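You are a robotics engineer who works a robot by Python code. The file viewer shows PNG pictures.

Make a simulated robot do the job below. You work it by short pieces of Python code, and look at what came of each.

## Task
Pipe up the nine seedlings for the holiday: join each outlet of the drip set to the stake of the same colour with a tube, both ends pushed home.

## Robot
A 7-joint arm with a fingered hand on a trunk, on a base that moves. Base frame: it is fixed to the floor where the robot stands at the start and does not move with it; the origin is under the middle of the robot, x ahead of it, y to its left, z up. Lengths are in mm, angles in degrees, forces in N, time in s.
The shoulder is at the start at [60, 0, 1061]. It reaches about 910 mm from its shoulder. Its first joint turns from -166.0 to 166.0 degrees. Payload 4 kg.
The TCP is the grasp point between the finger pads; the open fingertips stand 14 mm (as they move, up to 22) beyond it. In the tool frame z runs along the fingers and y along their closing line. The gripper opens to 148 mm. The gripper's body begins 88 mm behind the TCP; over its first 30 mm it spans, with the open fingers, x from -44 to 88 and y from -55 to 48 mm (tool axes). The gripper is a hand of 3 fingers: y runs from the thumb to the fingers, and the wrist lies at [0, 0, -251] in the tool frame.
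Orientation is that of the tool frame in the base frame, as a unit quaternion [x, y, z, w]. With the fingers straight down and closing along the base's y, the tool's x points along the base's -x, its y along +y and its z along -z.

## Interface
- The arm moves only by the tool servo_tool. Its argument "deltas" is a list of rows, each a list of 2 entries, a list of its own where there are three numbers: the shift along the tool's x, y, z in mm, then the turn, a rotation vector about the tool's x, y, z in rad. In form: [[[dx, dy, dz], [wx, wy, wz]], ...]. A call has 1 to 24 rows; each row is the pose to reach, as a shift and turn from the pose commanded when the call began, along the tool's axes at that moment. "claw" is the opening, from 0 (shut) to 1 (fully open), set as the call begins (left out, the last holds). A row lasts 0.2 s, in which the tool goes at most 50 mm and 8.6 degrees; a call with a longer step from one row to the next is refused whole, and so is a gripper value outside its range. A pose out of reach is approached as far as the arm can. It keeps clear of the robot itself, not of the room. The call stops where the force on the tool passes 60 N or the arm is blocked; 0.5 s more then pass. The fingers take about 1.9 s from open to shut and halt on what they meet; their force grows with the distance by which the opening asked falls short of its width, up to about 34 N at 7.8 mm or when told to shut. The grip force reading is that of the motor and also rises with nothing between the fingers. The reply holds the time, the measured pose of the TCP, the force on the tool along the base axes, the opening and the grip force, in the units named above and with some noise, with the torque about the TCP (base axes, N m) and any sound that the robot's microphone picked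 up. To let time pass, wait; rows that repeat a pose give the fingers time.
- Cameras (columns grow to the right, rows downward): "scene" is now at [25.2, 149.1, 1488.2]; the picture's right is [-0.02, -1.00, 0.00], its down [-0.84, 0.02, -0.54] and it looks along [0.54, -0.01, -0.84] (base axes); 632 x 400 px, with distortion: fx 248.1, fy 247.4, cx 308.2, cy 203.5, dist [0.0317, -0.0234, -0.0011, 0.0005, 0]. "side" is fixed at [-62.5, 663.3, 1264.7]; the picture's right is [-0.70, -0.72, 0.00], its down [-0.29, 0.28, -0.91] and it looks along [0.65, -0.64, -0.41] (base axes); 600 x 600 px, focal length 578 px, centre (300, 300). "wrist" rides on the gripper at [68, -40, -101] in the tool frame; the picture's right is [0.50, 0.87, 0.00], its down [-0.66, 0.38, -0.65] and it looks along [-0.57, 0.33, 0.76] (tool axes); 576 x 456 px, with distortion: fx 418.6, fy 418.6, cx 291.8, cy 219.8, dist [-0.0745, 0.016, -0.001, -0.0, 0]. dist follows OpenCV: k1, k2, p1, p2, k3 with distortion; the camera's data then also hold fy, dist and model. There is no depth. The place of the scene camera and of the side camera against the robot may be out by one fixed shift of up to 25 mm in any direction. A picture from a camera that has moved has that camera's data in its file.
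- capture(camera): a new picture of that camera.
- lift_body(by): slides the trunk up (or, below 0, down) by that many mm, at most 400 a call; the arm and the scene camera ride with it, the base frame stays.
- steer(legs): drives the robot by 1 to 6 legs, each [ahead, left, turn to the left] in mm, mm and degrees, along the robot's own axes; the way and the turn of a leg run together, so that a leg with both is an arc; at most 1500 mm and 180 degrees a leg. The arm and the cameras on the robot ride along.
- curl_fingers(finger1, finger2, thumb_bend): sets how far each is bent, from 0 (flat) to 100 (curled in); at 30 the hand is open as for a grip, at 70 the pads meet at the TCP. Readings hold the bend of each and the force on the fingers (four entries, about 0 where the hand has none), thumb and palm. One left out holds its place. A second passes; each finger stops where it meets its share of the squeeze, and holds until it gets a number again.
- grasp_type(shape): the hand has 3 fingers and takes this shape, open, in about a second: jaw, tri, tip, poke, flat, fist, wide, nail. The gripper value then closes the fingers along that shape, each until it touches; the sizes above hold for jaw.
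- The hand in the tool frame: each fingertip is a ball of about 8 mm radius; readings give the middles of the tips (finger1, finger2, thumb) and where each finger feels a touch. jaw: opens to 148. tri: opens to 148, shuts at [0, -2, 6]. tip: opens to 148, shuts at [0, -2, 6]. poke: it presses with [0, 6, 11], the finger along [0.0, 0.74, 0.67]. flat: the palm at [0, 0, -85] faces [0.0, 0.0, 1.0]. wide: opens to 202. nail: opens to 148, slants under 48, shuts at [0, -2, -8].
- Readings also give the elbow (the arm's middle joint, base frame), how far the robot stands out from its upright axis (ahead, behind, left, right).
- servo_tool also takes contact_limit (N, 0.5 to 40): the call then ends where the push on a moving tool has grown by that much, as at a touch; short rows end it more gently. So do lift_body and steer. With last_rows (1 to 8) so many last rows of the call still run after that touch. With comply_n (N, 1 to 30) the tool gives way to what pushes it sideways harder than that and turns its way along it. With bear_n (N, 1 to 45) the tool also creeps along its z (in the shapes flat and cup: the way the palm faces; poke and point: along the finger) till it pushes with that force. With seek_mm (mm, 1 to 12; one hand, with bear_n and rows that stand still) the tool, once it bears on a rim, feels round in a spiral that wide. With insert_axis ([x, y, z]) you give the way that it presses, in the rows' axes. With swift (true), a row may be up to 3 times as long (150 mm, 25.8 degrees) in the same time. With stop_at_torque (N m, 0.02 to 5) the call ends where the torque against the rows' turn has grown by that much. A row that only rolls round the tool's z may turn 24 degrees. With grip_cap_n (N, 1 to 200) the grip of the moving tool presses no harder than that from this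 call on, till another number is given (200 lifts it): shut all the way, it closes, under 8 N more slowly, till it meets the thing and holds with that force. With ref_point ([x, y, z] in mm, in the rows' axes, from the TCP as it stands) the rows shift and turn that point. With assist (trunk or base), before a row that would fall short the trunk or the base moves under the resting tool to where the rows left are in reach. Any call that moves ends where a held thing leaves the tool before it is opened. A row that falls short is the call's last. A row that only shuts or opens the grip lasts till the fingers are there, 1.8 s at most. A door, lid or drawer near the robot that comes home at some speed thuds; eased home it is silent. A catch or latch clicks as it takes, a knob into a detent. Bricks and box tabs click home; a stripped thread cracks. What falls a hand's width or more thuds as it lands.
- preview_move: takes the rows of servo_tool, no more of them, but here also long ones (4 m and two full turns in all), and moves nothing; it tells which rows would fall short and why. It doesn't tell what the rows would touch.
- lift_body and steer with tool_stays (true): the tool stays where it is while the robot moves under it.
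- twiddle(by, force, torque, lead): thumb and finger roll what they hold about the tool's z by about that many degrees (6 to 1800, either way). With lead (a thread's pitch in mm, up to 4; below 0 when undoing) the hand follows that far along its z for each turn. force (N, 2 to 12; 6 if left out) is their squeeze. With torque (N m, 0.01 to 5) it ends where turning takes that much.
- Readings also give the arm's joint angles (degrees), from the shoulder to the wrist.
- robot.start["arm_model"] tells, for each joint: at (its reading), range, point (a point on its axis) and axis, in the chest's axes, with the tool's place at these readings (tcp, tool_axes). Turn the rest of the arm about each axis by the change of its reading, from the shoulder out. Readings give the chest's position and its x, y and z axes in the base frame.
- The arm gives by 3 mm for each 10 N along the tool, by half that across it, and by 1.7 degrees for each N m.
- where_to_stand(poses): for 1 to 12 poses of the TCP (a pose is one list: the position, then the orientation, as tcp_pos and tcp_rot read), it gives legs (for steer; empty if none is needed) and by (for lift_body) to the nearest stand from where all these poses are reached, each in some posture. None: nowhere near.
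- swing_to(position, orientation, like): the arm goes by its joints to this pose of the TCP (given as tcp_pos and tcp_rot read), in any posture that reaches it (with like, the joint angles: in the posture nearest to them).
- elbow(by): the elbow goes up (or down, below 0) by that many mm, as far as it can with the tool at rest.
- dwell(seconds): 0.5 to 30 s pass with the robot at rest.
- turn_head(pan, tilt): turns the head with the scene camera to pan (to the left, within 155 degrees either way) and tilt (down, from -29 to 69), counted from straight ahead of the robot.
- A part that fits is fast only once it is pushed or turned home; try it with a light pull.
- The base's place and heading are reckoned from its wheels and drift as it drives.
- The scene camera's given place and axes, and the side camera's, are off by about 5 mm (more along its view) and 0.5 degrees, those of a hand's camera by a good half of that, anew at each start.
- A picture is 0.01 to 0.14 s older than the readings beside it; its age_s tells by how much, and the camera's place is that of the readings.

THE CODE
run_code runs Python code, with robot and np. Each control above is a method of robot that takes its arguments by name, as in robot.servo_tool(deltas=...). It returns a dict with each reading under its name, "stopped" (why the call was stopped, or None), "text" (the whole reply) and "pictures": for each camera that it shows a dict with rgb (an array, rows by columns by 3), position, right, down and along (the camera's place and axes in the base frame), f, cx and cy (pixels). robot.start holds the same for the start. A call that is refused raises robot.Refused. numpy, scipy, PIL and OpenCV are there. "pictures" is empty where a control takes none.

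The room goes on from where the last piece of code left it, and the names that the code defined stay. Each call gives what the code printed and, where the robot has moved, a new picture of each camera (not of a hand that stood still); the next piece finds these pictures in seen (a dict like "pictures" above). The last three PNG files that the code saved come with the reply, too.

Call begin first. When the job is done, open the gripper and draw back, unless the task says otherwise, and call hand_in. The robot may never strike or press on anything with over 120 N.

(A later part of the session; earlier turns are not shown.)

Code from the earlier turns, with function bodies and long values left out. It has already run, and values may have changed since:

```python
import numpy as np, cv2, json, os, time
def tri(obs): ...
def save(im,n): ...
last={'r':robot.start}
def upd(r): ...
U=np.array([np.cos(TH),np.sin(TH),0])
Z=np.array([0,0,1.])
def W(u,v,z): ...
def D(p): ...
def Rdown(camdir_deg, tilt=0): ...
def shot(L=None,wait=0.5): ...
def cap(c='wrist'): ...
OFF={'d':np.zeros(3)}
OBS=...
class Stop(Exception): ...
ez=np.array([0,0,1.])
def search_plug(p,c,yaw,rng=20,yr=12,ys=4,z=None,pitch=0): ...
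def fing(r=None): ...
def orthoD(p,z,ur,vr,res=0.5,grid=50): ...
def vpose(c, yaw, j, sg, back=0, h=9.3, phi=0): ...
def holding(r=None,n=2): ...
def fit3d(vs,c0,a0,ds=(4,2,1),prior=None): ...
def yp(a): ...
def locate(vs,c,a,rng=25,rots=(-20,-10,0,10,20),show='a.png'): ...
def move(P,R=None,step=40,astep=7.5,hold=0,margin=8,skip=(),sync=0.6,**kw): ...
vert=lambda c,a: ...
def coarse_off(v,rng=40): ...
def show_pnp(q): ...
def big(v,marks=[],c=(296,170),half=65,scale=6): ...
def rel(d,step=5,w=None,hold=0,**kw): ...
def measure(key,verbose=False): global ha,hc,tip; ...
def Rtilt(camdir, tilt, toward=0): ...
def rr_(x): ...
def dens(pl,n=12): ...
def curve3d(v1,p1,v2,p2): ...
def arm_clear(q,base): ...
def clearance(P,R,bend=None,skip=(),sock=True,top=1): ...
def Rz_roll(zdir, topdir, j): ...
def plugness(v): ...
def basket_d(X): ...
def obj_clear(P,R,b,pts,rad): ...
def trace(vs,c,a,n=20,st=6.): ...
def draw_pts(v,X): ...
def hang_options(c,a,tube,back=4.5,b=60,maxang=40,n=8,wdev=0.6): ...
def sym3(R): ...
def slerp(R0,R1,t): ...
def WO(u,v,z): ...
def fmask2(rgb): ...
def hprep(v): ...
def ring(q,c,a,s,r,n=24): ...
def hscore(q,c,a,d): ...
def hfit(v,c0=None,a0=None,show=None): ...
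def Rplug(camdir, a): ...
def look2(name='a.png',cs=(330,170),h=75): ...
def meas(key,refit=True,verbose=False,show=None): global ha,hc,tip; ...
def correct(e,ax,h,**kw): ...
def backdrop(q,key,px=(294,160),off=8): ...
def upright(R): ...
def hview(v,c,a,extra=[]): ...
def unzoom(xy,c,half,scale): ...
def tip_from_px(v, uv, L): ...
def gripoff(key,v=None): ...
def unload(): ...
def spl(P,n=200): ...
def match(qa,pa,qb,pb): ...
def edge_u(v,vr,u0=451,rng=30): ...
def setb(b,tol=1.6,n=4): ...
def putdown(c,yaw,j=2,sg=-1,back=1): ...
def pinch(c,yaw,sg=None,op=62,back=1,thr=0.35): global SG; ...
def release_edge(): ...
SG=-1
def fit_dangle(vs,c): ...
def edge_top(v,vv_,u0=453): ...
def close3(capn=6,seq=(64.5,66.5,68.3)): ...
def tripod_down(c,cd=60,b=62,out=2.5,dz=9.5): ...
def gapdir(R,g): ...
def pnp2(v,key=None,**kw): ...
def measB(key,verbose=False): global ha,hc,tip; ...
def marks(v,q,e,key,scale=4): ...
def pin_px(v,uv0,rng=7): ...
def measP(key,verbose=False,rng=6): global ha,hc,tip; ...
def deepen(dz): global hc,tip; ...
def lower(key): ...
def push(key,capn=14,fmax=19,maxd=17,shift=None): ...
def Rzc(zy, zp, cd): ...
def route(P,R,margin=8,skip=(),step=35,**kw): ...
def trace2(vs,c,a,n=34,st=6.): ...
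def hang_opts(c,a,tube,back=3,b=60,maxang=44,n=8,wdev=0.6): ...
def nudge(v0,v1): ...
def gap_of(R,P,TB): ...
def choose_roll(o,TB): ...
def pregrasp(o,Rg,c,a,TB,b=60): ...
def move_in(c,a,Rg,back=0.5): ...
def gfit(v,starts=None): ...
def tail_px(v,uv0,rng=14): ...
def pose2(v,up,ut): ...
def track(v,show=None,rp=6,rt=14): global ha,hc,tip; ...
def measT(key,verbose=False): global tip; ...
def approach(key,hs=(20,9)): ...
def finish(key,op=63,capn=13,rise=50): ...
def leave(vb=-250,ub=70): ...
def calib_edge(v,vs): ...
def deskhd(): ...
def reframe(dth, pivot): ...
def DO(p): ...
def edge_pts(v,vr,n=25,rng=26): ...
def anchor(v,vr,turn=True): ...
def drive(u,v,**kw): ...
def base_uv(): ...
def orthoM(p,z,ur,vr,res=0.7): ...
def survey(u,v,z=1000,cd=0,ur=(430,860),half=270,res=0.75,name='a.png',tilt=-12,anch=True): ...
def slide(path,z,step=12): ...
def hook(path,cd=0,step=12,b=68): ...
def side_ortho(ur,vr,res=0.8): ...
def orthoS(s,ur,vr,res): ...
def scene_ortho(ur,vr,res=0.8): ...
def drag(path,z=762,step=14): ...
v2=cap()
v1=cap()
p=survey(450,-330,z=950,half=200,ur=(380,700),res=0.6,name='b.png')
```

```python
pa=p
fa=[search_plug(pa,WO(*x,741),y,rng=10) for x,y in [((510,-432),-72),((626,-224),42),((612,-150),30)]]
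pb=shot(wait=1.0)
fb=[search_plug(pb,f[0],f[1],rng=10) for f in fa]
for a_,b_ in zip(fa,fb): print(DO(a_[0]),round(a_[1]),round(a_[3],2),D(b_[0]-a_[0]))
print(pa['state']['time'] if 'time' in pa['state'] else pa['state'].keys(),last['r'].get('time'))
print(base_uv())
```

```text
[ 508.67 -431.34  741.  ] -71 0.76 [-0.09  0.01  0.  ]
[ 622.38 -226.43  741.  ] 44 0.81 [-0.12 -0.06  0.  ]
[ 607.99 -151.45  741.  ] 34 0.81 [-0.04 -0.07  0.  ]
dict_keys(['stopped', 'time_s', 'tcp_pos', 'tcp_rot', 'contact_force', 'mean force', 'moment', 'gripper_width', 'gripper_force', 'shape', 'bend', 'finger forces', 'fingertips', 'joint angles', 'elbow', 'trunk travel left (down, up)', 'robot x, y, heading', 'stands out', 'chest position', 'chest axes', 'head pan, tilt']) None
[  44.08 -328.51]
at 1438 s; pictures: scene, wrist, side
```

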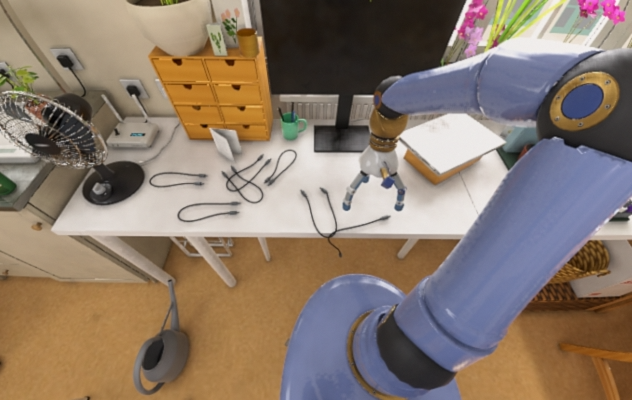

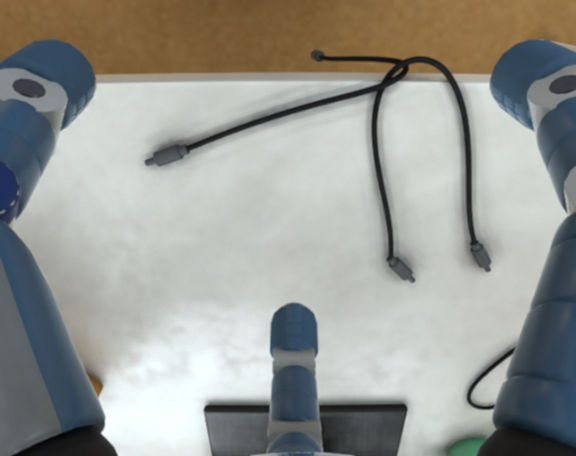

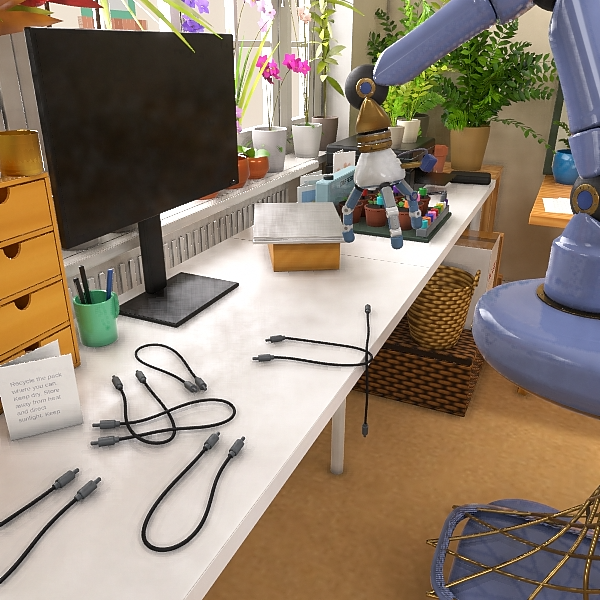

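```python
import linecache,re
ks=sorted([k for k in linecache.cache if re.match(r'code\d+$',k)],key=lambda k:int(k[4:]))
print(len(ks))
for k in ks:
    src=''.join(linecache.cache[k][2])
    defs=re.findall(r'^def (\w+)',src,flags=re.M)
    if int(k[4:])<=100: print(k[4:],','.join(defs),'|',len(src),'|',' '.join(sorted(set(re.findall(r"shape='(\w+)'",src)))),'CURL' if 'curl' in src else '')
```

```text
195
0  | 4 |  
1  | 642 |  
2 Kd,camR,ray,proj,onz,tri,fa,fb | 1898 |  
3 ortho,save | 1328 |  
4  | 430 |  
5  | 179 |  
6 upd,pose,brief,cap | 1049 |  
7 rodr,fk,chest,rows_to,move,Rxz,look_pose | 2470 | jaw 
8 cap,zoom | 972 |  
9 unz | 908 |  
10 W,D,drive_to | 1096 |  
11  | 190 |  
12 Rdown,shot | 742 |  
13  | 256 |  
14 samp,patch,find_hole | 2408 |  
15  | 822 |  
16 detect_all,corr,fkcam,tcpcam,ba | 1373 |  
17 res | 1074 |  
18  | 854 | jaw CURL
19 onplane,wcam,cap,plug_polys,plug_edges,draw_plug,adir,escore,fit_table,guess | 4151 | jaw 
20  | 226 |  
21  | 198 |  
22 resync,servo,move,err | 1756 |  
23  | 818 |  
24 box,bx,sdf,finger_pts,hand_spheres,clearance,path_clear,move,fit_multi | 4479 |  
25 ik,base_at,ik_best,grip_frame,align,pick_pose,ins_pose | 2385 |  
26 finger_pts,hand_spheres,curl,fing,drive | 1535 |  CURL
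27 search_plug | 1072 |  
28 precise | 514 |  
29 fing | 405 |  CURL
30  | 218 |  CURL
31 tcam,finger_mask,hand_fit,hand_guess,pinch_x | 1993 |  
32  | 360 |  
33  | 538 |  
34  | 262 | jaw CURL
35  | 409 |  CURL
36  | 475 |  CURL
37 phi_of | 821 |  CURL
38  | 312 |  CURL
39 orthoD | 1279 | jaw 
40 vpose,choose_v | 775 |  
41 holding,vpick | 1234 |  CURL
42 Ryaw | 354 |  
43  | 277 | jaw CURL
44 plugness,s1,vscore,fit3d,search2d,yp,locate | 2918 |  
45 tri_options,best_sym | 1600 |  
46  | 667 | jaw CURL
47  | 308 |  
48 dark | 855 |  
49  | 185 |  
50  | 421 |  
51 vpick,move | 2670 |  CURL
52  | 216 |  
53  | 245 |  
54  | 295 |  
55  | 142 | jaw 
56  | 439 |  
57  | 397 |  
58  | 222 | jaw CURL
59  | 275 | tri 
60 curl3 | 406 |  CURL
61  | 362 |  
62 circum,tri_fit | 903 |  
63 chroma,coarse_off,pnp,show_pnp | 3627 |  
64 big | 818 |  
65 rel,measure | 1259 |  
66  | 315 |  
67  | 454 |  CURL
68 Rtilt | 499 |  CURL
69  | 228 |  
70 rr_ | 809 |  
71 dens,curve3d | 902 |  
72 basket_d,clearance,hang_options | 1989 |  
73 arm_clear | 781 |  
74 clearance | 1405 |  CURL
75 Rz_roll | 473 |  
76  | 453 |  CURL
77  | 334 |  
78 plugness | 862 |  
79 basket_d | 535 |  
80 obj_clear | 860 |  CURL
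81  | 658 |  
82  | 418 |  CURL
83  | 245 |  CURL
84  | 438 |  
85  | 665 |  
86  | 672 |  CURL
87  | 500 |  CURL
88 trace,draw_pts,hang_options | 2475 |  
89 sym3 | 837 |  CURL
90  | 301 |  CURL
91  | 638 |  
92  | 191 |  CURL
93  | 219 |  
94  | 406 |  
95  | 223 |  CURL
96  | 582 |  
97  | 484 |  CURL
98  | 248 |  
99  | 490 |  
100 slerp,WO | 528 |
at 1438 s; pictures: none, as the robot has not moved
```

```python
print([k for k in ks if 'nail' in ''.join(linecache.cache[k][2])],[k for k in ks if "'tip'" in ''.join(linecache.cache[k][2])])
def strip_defs(src):
    out=[];ind=False
    for l in src.split('\n'):
        if l.startswith('def '): ind=True;out.append(l);continue
        if ind and l.startswith(' '): continue
        ind=False
        if l.strip(): out.append(l[:260])
    return '\n'.join(out)
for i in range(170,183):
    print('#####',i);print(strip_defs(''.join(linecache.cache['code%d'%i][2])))
```

```text
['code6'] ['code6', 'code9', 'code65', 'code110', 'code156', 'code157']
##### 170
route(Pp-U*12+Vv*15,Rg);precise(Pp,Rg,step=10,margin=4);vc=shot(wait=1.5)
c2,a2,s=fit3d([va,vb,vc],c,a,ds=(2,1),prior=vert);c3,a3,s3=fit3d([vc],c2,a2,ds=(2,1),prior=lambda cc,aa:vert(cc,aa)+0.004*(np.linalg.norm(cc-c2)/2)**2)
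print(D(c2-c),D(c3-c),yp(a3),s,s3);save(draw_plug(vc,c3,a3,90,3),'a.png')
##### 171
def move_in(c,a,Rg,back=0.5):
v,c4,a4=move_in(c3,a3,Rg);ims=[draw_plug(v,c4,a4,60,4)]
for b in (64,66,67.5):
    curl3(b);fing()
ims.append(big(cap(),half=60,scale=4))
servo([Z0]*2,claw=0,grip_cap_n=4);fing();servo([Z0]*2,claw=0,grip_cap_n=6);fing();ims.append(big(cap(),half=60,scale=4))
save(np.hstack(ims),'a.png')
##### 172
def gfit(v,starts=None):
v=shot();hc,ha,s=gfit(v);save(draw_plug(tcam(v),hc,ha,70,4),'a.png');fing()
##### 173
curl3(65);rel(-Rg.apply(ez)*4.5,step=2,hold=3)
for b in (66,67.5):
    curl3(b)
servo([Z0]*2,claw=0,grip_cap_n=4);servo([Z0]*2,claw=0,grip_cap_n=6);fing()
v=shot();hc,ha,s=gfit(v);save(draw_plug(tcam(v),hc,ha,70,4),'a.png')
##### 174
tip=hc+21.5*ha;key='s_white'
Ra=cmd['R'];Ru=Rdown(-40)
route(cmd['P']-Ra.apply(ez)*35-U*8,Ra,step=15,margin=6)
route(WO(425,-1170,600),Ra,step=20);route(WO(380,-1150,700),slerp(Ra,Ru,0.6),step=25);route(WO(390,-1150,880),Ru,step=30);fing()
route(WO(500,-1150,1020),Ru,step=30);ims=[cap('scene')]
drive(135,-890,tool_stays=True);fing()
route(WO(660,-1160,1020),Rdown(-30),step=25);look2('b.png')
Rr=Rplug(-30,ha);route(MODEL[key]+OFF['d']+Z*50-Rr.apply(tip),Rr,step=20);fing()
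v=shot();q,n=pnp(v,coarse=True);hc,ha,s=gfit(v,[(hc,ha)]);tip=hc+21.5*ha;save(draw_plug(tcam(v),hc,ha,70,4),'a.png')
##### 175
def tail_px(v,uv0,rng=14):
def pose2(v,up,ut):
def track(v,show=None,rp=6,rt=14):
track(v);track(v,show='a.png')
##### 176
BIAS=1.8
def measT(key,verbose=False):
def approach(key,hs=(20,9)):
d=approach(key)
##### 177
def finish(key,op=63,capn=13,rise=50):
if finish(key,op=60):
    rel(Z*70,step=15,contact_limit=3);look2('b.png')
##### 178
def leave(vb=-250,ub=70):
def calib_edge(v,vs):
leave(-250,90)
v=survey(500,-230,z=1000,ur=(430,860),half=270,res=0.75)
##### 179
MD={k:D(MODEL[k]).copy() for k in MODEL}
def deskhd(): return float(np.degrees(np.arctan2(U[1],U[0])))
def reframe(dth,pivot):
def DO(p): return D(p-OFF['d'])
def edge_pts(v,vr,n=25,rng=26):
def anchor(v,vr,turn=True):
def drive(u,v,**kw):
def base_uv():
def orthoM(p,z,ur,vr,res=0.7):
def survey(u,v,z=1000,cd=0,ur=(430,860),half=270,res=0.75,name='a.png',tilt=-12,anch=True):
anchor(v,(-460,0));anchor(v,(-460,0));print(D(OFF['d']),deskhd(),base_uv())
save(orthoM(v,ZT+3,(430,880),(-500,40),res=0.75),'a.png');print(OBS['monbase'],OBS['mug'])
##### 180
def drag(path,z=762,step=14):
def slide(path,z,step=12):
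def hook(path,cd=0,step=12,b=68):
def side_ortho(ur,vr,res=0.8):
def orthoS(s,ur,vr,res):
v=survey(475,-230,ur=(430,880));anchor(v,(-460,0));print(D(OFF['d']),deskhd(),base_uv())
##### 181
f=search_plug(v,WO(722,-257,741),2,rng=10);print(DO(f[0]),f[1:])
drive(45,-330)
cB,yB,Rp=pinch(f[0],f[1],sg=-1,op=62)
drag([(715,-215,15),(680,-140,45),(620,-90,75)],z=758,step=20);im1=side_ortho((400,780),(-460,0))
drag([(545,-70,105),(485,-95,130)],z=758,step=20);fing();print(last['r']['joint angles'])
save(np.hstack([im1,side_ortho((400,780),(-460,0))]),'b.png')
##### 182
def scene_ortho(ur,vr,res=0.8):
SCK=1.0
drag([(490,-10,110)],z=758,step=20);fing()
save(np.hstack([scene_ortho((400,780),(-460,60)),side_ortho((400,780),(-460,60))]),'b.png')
at 1438 s; pictures: none, as the robot has not moved
```

```python
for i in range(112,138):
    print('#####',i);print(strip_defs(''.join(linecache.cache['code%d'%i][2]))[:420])
```

```text
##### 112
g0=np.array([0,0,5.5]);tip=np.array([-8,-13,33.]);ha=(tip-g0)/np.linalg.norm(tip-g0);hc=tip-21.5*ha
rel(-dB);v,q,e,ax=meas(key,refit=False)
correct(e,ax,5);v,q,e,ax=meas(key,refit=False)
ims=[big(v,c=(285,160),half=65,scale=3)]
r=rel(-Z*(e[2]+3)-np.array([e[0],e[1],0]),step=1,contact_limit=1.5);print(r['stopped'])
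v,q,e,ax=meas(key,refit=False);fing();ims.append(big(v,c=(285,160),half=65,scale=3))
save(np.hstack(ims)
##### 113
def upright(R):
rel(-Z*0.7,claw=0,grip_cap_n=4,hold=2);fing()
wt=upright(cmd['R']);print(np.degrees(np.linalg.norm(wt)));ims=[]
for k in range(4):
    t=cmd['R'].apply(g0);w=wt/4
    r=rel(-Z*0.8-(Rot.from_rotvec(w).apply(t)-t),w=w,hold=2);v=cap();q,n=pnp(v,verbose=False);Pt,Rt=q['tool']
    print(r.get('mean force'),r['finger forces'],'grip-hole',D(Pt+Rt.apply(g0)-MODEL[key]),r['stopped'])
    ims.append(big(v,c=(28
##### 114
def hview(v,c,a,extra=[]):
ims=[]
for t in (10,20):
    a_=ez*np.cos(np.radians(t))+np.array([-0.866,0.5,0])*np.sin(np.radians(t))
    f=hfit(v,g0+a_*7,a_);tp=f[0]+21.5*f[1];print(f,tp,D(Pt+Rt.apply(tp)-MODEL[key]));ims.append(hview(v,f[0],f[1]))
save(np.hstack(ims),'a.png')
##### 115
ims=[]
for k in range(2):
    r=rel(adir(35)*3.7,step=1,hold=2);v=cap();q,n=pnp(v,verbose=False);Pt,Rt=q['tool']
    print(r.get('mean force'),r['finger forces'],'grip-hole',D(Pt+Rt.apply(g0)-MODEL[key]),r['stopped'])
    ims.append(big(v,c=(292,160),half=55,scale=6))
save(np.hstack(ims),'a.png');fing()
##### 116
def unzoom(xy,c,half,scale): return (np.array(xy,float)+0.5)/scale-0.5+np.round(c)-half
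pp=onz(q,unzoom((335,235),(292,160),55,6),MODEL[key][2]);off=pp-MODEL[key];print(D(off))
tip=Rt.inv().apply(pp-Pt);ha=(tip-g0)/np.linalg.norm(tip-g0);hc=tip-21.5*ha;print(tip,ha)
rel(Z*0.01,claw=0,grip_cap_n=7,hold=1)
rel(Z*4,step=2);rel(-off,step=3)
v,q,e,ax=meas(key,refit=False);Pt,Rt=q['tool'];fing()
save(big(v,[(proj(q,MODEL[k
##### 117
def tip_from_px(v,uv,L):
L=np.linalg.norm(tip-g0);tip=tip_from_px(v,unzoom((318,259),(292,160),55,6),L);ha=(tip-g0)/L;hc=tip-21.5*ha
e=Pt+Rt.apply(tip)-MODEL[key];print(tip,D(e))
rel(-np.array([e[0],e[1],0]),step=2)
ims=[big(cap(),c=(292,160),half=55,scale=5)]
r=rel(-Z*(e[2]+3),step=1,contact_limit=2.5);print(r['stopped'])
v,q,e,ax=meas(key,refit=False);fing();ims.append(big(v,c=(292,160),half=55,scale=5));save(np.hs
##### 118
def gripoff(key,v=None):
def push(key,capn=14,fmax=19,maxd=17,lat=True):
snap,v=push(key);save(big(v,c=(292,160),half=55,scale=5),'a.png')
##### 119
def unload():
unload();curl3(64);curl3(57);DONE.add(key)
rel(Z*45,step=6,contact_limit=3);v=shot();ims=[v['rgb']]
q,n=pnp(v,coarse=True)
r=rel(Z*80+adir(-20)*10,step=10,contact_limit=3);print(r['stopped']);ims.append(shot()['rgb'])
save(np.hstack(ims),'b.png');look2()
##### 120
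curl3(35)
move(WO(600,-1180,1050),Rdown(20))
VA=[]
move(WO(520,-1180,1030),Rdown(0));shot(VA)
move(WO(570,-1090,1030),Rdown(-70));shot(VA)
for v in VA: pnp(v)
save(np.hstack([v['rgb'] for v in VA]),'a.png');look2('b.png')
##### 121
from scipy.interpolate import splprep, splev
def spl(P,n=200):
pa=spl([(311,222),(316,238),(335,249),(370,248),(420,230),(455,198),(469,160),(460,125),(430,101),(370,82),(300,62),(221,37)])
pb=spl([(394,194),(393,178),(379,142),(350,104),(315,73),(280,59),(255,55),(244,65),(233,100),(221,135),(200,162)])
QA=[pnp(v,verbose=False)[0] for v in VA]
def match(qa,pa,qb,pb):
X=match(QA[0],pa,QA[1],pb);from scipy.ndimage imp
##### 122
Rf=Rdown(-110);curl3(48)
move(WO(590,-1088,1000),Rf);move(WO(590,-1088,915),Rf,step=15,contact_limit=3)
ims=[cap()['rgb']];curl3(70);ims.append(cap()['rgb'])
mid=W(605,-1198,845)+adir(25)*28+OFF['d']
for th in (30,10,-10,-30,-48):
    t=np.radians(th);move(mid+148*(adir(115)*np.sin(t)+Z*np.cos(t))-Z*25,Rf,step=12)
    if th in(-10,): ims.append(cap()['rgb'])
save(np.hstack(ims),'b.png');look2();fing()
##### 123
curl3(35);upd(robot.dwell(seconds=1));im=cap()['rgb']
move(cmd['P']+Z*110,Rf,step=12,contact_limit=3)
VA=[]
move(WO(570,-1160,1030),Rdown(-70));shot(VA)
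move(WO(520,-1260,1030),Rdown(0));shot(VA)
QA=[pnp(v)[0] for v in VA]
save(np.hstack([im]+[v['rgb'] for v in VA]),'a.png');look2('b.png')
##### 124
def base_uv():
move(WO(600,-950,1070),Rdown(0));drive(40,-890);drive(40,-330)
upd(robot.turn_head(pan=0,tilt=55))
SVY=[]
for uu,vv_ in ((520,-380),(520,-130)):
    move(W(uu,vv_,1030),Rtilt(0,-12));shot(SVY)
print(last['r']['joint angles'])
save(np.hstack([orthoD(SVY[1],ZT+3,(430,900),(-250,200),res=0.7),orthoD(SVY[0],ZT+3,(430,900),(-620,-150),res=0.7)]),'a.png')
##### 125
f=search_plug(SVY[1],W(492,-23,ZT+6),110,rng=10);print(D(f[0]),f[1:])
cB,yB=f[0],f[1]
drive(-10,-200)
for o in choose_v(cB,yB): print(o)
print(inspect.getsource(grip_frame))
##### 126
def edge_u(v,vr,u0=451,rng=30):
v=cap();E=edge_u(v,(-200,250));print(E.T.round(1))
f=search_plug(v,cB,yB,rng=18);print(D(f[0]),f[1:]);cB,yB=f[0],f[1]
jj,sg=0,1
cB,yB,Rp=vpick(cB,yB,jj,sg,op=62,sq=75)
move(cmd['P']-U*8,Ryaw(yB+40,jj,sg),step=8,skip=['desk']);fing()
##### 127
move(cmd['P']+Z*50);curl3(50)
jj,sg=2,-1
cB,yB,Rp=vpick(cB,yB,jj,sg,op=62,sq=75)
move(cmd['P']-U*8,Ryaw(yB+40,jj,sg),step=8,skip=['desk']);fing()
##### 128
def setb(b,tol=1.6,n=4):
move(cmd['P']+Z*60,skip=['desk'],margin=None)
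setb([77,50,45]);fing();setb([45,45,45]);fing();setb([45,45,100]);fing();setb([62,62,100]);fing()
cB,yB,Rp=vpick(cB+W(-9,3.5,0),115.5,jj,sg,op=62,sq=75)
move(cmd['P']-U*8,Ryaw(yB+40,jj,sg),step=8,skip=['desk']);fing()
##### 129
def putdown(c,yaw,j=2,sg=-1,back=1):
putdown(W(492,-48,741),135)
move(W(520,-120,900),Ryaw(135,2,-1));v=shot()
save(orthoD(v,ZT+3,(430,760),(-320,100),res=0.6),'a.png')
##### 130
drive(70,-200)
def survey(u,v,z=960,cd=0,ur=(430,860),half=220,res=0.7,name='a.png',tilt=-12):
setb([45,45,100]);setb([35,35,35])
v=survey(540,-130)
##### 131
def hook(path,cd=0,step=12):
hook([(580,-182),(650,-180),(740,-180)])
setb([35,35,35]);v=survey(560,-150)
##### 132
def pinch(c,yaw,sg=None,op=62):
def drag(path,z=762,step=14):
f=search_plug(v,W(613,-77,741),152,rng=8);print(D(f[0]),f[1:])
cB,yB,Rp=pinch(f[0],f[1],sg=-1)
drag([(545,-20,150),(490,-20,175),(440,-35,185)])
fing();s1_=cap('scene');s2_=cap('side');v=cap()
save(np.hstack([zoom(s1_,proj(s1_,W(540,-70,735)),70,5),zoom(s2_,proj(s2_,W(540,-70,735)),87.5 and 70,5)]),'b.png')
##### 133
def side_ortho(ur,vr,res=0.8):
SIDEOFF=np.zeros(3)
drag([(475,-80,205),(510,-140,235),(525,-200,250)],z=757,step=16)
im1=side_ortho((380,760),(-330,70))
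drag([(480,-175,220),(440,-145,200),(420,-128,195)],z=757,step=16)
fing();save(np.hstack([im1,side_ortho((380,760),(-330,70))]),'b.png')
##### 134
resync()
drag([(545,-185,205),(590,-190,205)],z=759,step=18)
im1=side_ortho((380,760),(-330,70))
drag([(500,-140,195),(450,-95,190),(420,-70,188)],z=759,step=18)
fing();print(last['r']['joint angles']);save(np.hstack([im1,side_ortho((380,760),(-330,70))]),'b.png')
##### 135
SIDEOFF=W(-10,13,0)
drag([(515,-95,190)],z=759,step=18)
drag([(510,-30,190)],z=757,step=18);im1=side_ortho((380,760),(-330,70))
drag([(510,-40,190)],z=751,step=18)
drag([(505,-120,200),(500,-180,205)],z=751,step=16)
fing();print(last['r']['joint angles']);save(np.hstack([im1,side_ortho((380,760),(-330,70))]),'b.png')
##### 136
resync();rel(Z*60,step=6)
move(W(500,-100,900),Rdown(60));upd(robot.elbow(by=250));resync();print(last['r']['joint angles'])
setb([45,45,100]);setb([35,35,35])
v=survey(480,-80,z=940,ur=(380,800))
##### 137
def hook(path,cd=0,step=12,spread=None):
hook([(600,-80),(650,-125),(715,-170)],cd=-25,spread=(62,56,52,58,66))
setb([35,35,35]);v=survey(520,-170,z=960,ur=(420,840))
at 1438 s; pictures: none, as the robot has not moved
```

```python
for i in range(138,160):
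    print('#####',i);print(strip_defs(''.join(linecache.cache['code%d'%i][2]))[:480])
```

```text
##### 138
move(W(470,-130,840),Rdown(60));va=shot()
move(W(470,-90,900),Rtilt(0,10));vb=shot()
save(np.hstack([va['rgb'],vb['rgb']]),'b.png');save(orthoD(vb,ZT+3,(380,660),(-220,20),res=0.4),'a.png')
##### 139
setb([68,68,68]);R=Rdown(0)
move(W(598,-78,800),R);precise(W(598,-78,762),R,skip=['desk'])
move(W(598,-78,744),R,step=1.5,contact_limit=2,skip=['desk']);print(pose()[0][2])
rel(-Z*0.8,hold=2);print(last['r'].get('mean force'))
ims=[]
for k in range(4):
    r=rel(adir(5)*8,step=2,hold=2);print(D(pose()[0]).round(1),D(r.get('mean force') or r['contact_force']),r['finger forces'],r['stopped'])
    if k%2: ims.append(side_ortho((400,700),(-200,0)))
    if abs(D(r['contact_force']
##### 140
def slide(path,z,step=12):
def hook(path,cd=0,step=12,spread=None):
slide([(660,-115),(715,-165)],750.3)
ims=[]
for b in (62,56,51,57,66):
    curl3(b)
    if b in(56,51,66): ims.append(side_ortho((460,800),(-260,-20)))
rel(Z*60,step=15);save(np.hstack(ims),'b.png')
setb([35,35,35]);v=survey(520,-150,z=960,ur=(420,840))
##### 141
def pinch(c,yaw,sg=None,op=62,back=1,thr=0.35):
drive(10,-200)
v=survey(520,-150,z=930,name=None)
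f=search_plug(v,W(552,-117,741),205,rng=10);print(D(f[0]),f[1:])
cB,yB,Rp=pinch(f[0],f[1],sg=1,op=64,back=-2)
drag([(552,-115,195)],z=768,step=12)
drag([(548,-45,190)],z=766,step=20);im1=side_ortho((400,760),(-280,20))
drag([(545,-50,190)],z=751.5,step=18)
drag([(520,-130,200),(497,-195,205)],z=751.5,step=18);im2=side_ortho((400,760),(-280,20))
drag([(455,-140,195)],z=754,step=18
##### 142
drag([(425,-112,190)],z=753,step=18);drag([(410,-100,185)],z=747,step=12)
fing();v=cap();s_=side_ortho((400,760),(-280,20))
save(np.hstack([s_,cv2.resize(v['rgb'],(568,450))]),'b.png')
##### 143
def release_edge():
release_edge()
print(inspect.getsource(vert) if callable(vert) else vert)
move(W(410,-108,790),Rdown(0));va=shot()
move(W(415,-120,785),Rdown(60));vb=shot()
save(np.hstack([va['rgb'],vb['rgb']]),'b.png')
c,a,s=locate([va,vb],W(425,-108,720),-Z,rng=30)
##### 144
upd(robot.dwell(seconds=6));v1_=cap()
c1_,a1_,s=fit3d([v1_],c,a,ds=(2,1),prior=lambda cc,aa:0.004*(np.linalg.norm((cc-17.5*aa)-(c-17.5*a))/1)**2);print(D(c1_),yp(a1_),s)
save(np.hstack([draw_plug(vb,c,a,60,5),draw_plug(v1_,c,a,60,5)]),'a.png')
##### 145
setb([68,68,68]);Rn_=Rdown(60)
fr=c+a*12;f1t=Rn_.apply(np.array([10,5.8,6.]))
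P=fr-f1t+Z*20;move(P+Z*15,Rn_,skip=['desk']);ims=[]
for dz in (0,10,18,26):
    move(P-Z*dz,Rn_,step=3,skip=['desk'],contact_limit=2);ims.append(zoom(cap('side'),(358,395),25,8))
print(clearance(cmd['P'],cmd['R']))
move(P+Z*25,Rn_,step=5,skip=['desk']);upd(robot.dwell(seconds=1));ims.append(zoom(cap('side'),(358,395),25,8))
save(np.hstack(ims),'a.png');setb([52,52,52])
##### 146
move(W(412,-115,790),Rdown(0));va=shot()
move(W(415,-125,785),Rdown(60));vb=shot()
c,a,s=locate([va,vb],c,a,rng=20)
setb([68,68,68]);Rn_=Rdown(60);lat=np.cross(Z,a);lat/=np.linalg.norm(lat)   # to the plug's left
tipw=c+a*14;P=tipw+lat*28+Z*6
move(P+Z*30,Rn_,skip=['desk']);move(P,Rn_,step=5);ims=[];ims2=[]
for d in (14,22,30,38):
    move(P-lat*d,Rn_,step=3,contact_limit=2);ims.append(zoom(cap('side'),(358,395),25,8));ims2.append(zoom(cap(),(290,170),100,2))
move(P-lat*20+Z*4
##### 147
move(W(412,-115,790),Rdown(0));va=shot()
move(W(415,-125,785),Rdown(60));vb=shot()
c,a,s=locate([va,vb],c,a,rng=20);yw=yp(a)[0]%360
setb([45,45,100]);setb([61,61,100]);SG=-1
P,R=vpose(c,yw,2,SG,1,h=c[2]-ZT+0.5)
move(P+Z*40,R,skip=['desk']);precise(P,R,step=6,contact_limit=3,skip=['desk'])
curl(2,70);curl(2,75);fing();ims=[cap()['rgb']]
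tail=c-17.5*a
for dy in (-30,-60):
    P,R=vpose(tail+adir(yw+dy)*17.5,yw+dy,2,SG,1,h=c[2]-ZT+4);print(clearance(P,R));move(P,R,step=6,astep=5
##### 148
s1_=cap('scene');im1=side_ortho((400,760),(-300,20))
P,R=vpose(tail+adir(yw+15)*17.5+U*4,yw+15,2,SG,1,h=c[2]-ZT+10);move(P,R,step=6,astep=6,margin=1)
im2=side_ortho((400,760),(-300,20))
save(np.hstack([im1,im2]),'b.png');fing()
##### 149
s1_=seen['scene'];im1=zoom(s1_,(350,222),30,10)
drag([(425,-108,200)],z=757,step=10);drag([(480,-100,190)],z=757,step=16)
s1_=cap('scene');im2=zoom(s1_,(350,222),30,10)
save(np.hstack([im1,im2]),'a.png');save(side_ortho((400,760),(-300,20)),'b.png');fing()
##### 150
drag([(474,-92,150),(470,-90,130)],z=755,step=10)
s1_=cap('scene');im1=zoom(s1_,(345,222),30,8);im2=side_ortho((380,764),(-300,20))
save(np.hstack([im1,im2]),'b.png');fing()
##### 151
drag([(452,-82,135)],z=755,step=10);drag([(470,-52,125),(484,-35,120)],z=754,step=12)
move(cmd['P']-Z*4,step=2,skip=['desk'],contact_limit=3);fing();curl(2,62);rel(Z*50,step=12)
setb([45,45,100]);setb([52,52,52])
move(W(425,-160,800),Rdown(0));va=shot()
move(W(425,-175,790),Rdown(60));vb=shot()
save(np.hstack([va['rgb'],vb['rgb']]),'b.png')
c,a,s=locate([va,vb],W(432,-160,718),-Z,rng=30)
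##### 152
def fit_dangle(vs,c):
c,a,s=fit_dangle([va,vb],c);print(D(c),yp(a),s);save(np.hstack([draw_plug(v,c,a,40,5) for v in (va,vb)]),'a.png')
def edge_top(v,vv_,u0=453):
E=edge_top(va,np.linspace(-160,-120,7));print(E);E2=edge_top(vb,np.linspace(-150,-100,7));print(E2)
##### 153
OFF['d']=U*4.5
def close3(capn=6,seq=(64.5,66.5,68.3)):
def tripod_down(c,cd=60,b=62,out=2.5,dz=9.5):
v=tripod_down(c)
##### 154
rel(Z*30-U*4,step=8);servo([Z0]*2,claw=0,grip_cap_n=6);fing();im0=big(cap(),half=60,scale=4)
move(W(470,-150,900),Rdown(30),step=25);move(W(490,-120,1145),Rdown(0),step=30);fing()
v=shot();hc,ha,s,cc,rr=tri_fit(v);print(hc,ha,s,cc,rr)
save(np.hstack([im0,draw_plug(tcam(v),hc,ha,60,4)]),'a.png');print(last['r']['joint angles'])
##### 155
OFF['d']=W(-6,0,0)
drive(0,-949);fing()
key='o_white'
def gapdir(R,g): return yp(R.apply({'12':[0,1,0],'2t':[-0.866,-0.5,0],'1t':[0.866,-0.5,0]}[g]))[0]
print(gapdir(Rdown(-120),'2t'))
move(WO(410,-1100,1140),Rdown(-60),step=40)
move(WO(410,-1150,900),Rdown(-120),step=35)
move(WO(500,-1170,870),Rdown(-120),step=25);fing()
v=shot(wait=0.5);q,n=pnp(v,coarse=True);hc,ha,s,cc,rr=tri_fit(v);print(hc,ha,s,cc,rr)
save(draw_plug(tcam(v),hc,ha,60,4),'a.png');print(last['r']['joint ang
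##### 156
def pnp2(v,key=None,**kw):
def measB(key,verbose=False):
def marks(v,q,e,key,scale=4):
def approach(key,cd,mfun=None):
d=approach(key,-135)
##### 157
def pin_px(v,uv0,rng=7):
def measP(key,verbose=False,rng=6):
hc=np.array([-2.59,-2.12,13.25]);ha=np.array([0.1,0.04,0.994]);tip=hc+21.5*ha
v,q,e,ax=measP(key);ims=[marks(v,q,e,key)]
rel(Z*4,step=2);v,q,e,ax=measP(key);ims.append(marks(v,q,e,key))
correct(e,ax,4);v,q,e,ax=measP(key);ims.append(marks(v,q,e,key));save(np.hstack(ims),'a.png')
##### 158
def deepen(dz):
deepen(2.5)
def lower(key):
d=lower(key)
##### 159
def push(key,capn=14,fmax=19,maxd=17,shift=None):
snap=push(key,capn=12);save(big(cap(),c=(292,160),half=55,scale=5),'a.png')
at 1438 s; pictures: none, as the robot has not moved
```

```python
sd=dict(seen['side']);sd['position']=sd['position']+W(-10,13,0)+OFF['d']
wv=pb
c,e=tri([(sd,(365,430)),(wv,(318,55))]);print(DO(c),e)
sc=dict(seen['scene']);sc['position']=sc['position']+W(-25,10,11)
c_,e=tri([(sc,(339,254)),(wv,(318,55)),(sd,(365,430))]);print(DO(c_),e)
print({k:[np.round(x) for x in v_] if isinstance(v_,(tuple,list)) else v_ for k,v_ in OBS.items()})
```

```text
[ 468.33 -294.69  517.91] [array([4.1, 1.1]), array([1.5, 7.3])]
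[ 468.09 -296.11  516.83] [array([-0.4, -0.3]), array([0.3, 7. ]), array([4.5, 1.2])]
{'laptop': {'c': array([ 810., -677.,  787.]), 'h': array([118., 166.,  52.]), 'yaw': np.float64(0.5044001538263612)}, 'monitor': {'c': array([ 960. , -337.5, 1132.5]), 'h': array([ 40. , 312.5, 207.5]), 'yaw': np.float64(0.0)}, 'monbase': {'c': array([ 942.5, -330. ,  742.5]), 'h': array([107.5, 130. ,  12.5]), 'yaw': np.float64(0.0)}, 'mug': {'c': array([ 947.5, -112.5,  812.5]), 'h': array([52.5, 62.5, 82.5]), 'yaw': np.float64(0.0)}, 'card': {'c': array([825. , 152.5, 796. ]), 'h': array([65. , 67.5, 66. ]), 'yaw': np.float64(0.0)}, 'drawers': {'c': array([1005. ,  172.5,  905. ]), 'h': array([ 95. , 187.5, 175. ]), 'yaw': np.float64(0.0)}, 'fan': {'c': array([610., 610., 965.]), 'h': array([170., 170., 235.]), 'yaw': np.float64(0.0)}, 'printer': {'c': array([  872.5, -1655. ,   822.5]), 'h': array([187.5, 245. ,  92.5]), 'yaw': np.float64(0.0)}, 'plants': {'c': array([  850., -1635.,  1130.]), 'h': array([210., 265., 170.]), 'yaw': np.float64(0.0)}, 'tank': {'c': array([  861. , -1081.5,   807.5]), 'h': array([ 29. , 166.5,  77.5]), 'yaw': np.float64(0.0)}, 'pots': {'c': array([  687.5, -1091. ,   771. ]), 'h': array([127.5, 129. ,  41. ]), 'yaw': np.float64(0.0)}, 'bar': {'c': array([  533., -1093.,   751.]), 'h': array([ 15., 157.,  21.]), 'yaw': np.float64(0.0)}, 'tray': {'c': array([  696.5, -1093. ,   738.5]), 'h': array([189.5, 165. ,   8.5]), 'yaw': np.float64(0.0)}, 'desk': {'c': array([ 775.5, -640. ,  722.5]), 'h': array([ 324.5, 1360. ,   12.5]), 'yaw': np.float64(0.0)}, 'trestle': {'c': array([ -310. , -1622.5,   380. ]), 'h': array([590. , 277.5, 380. ]), 'yaw': np.float64(0.0)}, 'sill': {'c': array([1180., -650., 1115.]), 'h': array([ 120., 1350.,  385.]), 'yaw': np.float64(0.0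)}, 'cardbox': {'c': array([  612.5, -1590. ,   442.5]), 'h': array([187.5, 160. , 142.5]), 'yaw': np.float64(0.0)}, 'wicker': {'c': array([  605., -1475.,   150.]), 'h': array([215., 275., 150.]), 'yaw': np.float64(0.0)}}
at 1438 s; pictures: none, as the robot has not moved
```

```python
upd(robot.turn_head(pan=150,tilt=60));a1=cap('scene')
upd(robot.turn_head(pan=80,tilt=62));a2=cap('scene')
upd(robot.turn_head(pan=0,tilt=55))
def floor_ortho(s): 
    q=dict(s);q['position']=s['position']-OFF['d'];return orthoD(q,0,(-900,500),(-700,700),res=2.5)
save(np.hstack([a1['rgb'],a2['rgb']]),'a.png');save(np.hstack([floor_ortho(a1),floor_ortho(a2)]),'b.png')
```

```text
at 1445 s; pictures: scene, wrist, side, a.png, b.png
```

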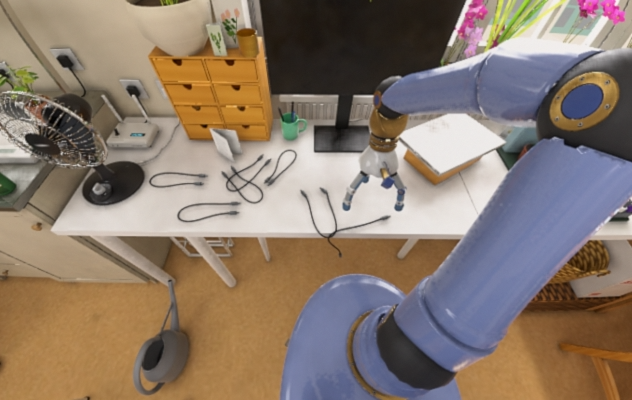

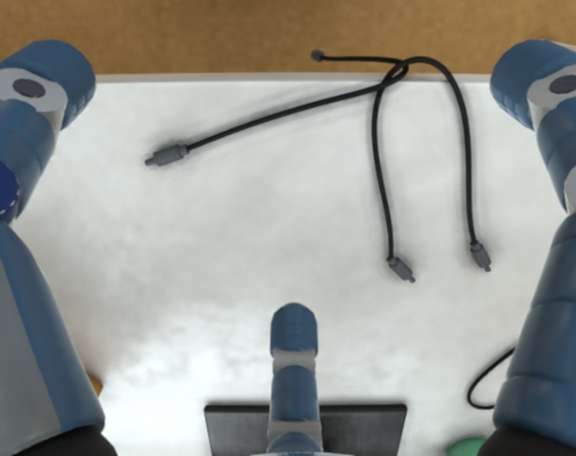

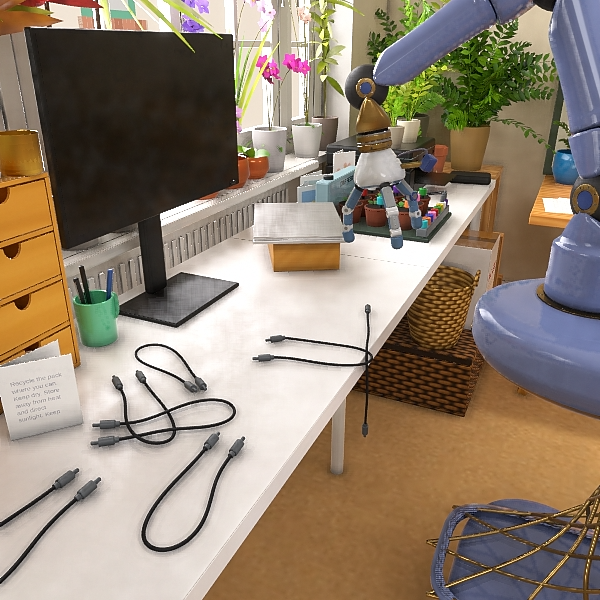

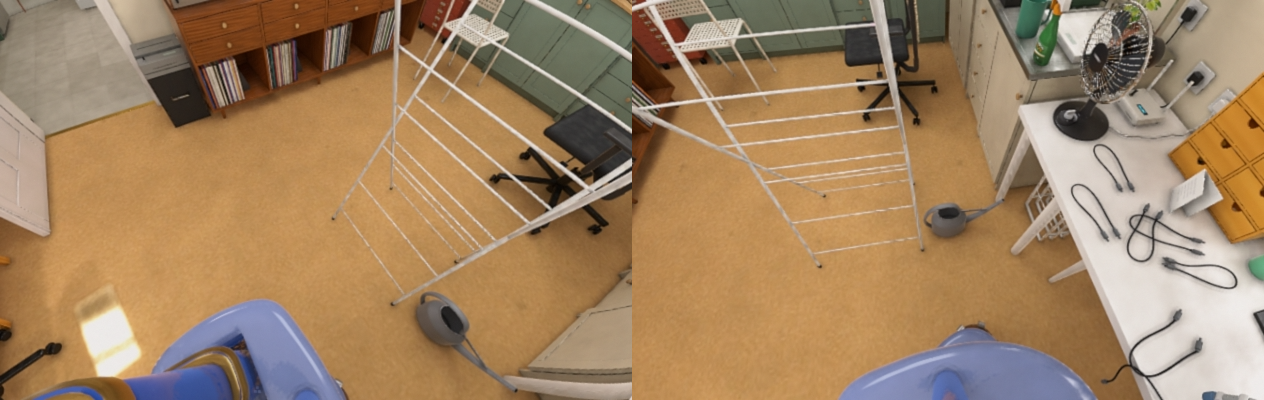

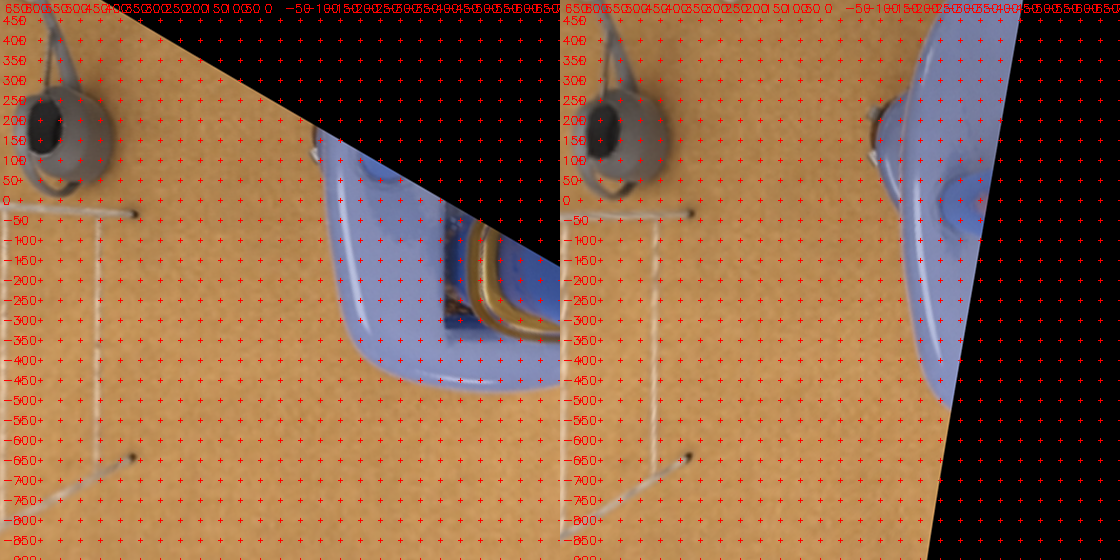

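```python
drive(-60,-80);print(base_uv())
setb([56]*3)
vH=-290
route(WO(330,vH+110,860),Rdown(-10))
p=shot();anchor(p,(vH-100,vH+350),turn=False)
route(WO(345,vH+100,720),Rzc(-30,-69,-10))
route(WO(385,vH+65,610),Rzc(-30,-62,-15));va=shot()
route(WO(385,vH+65,610),Rzc(-35,-62,-75));vb=shot()
print(last['r']['joint angles'])
save(np.hstack([va['rgb'],vb['rgb']]),'b.png')
```

```text
base [-40.8  -73.32] 18.6 None
[-60.28 -86.41]
edge du 0.3 dth -0.0 inl 5 9
[-7.9, 69.7, -20.0, 124.7, -1.6, -35.9, 20.9]
at 1457 s; pictures: scene, wrist, side, b.png
```

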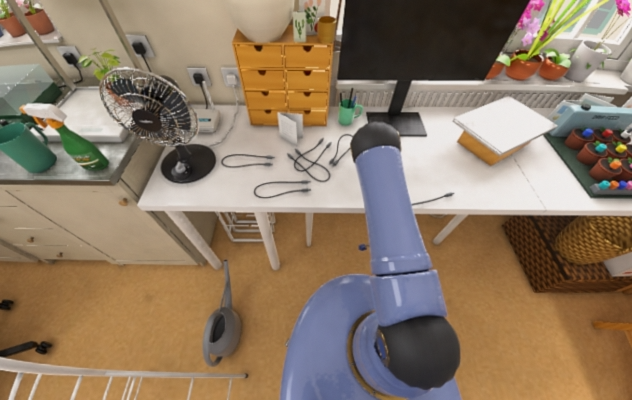

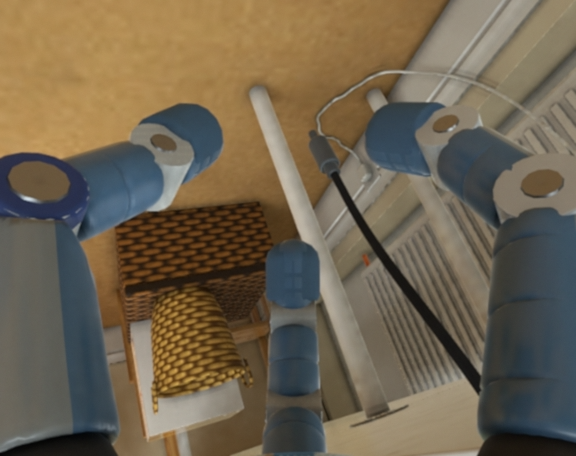

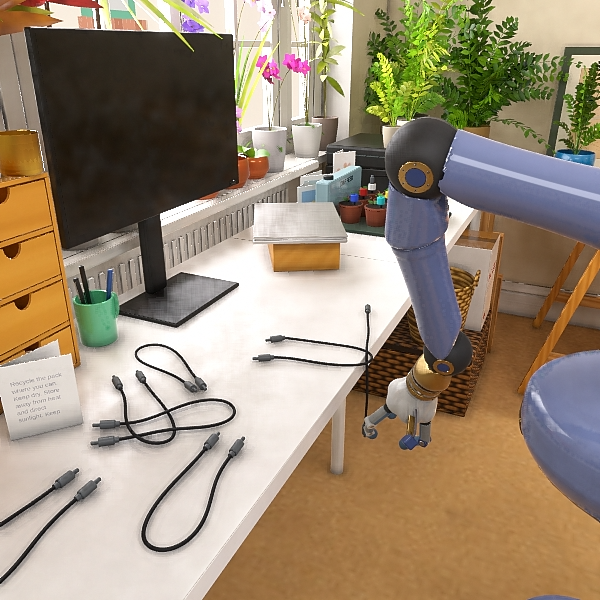

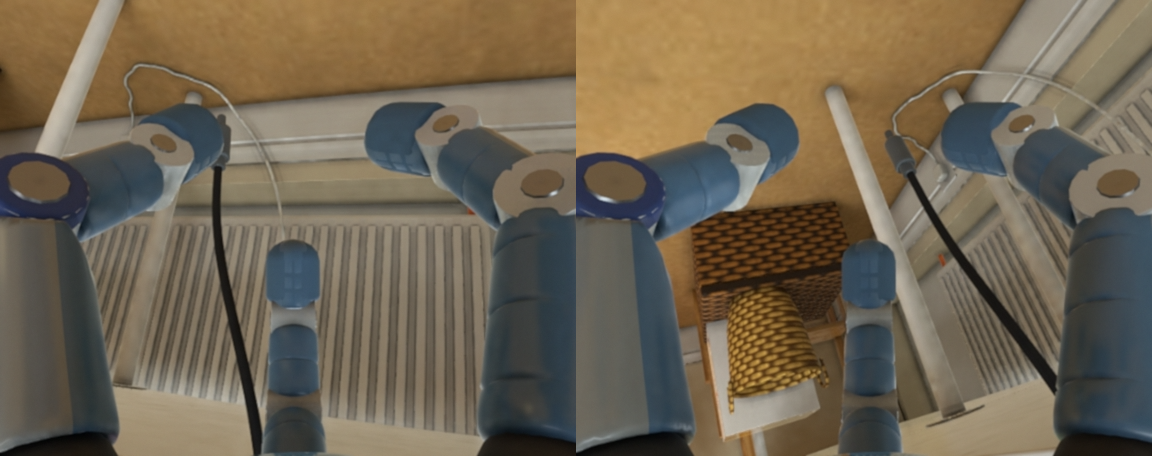

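```python
c,e=tri([(va,(220,144)),(vb,(324,154))]);print(DO(c),e)
Rv=Rzc(-30,-62,-15)
route(c-Rv.apply(ez)*100+Z*15-U*10,Rv);va=shot()
c,a,s=locate([va,vb],c,-Z,rng=14,rots=(-10,0,10))
TB=trace2([va,vb],c,a);print(DO(TB[::4]).round())
save(np.hstack([draw_pts(v_,TB) if False else v_['rgb'] for v_ in (va,vb)]),'b.png')
```

```text
[ 458.67 -302.79  533.3 ] [array([-0.2,  0.5]), array([-0.2, -0.4])]
locate [0.69, 0.59] [array([-0.1, -2.9]), array([2. , 1.5])] -> [ 478.58 -290.68  533.51] [-64.  -77.4] 0.61
[[ 457. -300.  551.]
 [ 457. -296.  574.]
 [ 454. -289.  597.]
 [ 451. -280.  619.]
 [ 449. -269.  640.]
 [ 445. -258.  661.]
 [ 441. -248.  683.]
 [ 439. -242.  706.]
 [ 437. -236.  729.]]
at 1460 s; pictures: scene, wrist, side, a.png, b.png
```

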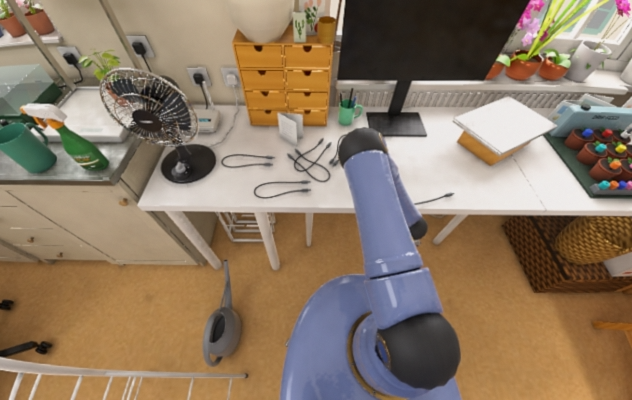

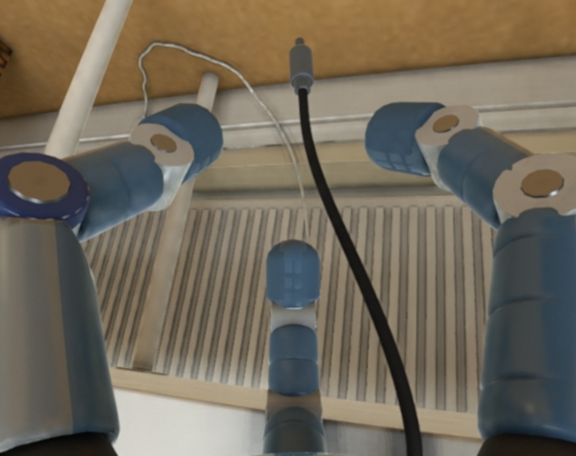

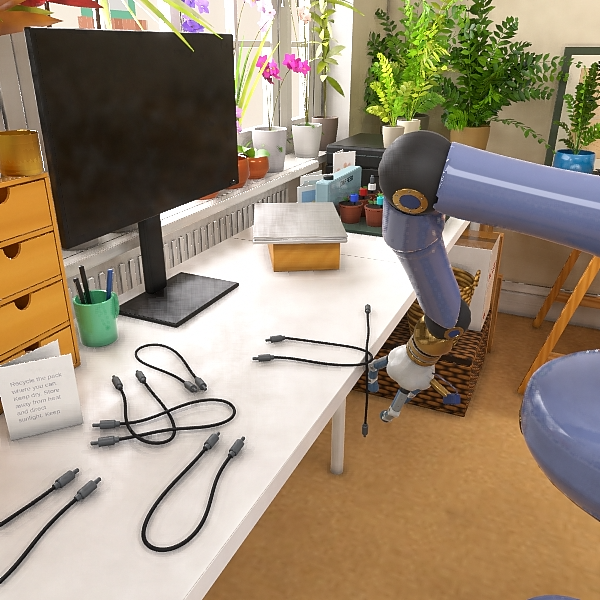

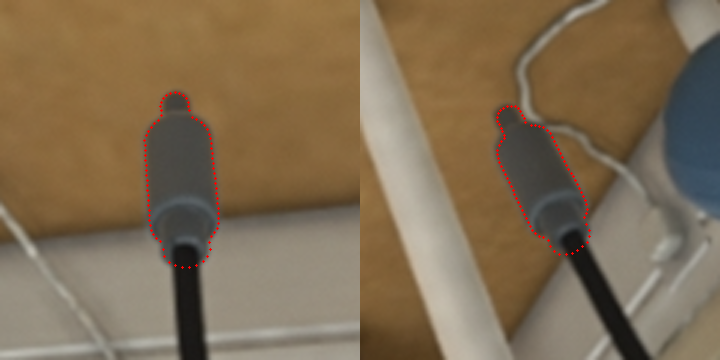

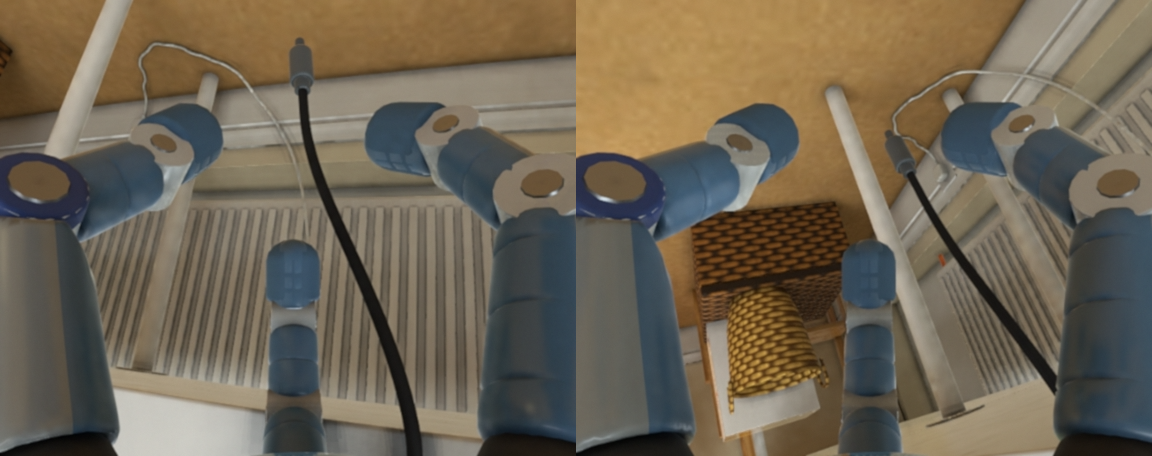

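```python
c,a,s=fit3d([va,vb],c,a,ds=(2,1),prior=lambda c_,a_:0.2*vert(c_,a_));print(DO(c),yp(a),s)
O=hang_opts(c,a,TB,b=60,back=1.5,wdev=1.2,n=10)
for o in O: print(np.round(o[0],1),o[1:6])
RS=choose_roll(O[0],TB)
```

```text
[ 459.14 -303.76  533.79] [-67.3 -79.1] 0.5474305251159293
20.8 (16.9, 832.8, 4.0, 21.0, array([  2.6, -67.8]))
20.8 (16.9, 820.7, 4.0, 21.0, array([  2.6, -67.8]))
20.8 (16.9, 825.7, 4.0, 21.0, array([  2.6, -67.8]))
20.8 (16.9, 817.1, 4.0, 21.0, array([  2.6, -67.8]))
20.8 (16.9, 831.8, 4.0, 21.0, array([  2.6, -67.8]))
20.8 (16.9, 837.7, 4.0, 21.0, array([  2.6, -67.8]))
19.2 (16.9, 826.5, 2.4, 21.0, array([  2.6, -67.8]))
18.3 (21.0, 823.6, 1.5, 21.0, array([ -5.4, -66. ]))
18.3 (21.0, 841.5, 1.5, 21.0, array([ -5.4, -66. ]))
18.3 (21.0, 836.0, 1.5, 21.0, array([ -5.4, -66. ]))
(191, array([  20.,   79.,  -14.,   93.,  -60.,  -25., -103.]), np.float64(0.0), (16.9, 'desk', 'cuff'), ((45, 'desk'), 114), array([0.33, 0.13, 0.93]))
(71, array([ 29.,  78.,  -3.,  93., -56., -18.,   4.]), np.float64(0.0), (16.9, 'desk', 'cuff'), ((45, 'desk'), 115), array([-0.05, -0.35,  0.93]))
(311, array([ 43.,  79.,  14.,  93., -13.,  -8.,  67.]), np.float64(0.0), (16.9, 'desk', 'cuff'), ((45, 'desk'), 111), array([-0.28,  0.22,  0.93]))
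at 1460 s; pictures: none, as the robot has not moved
```

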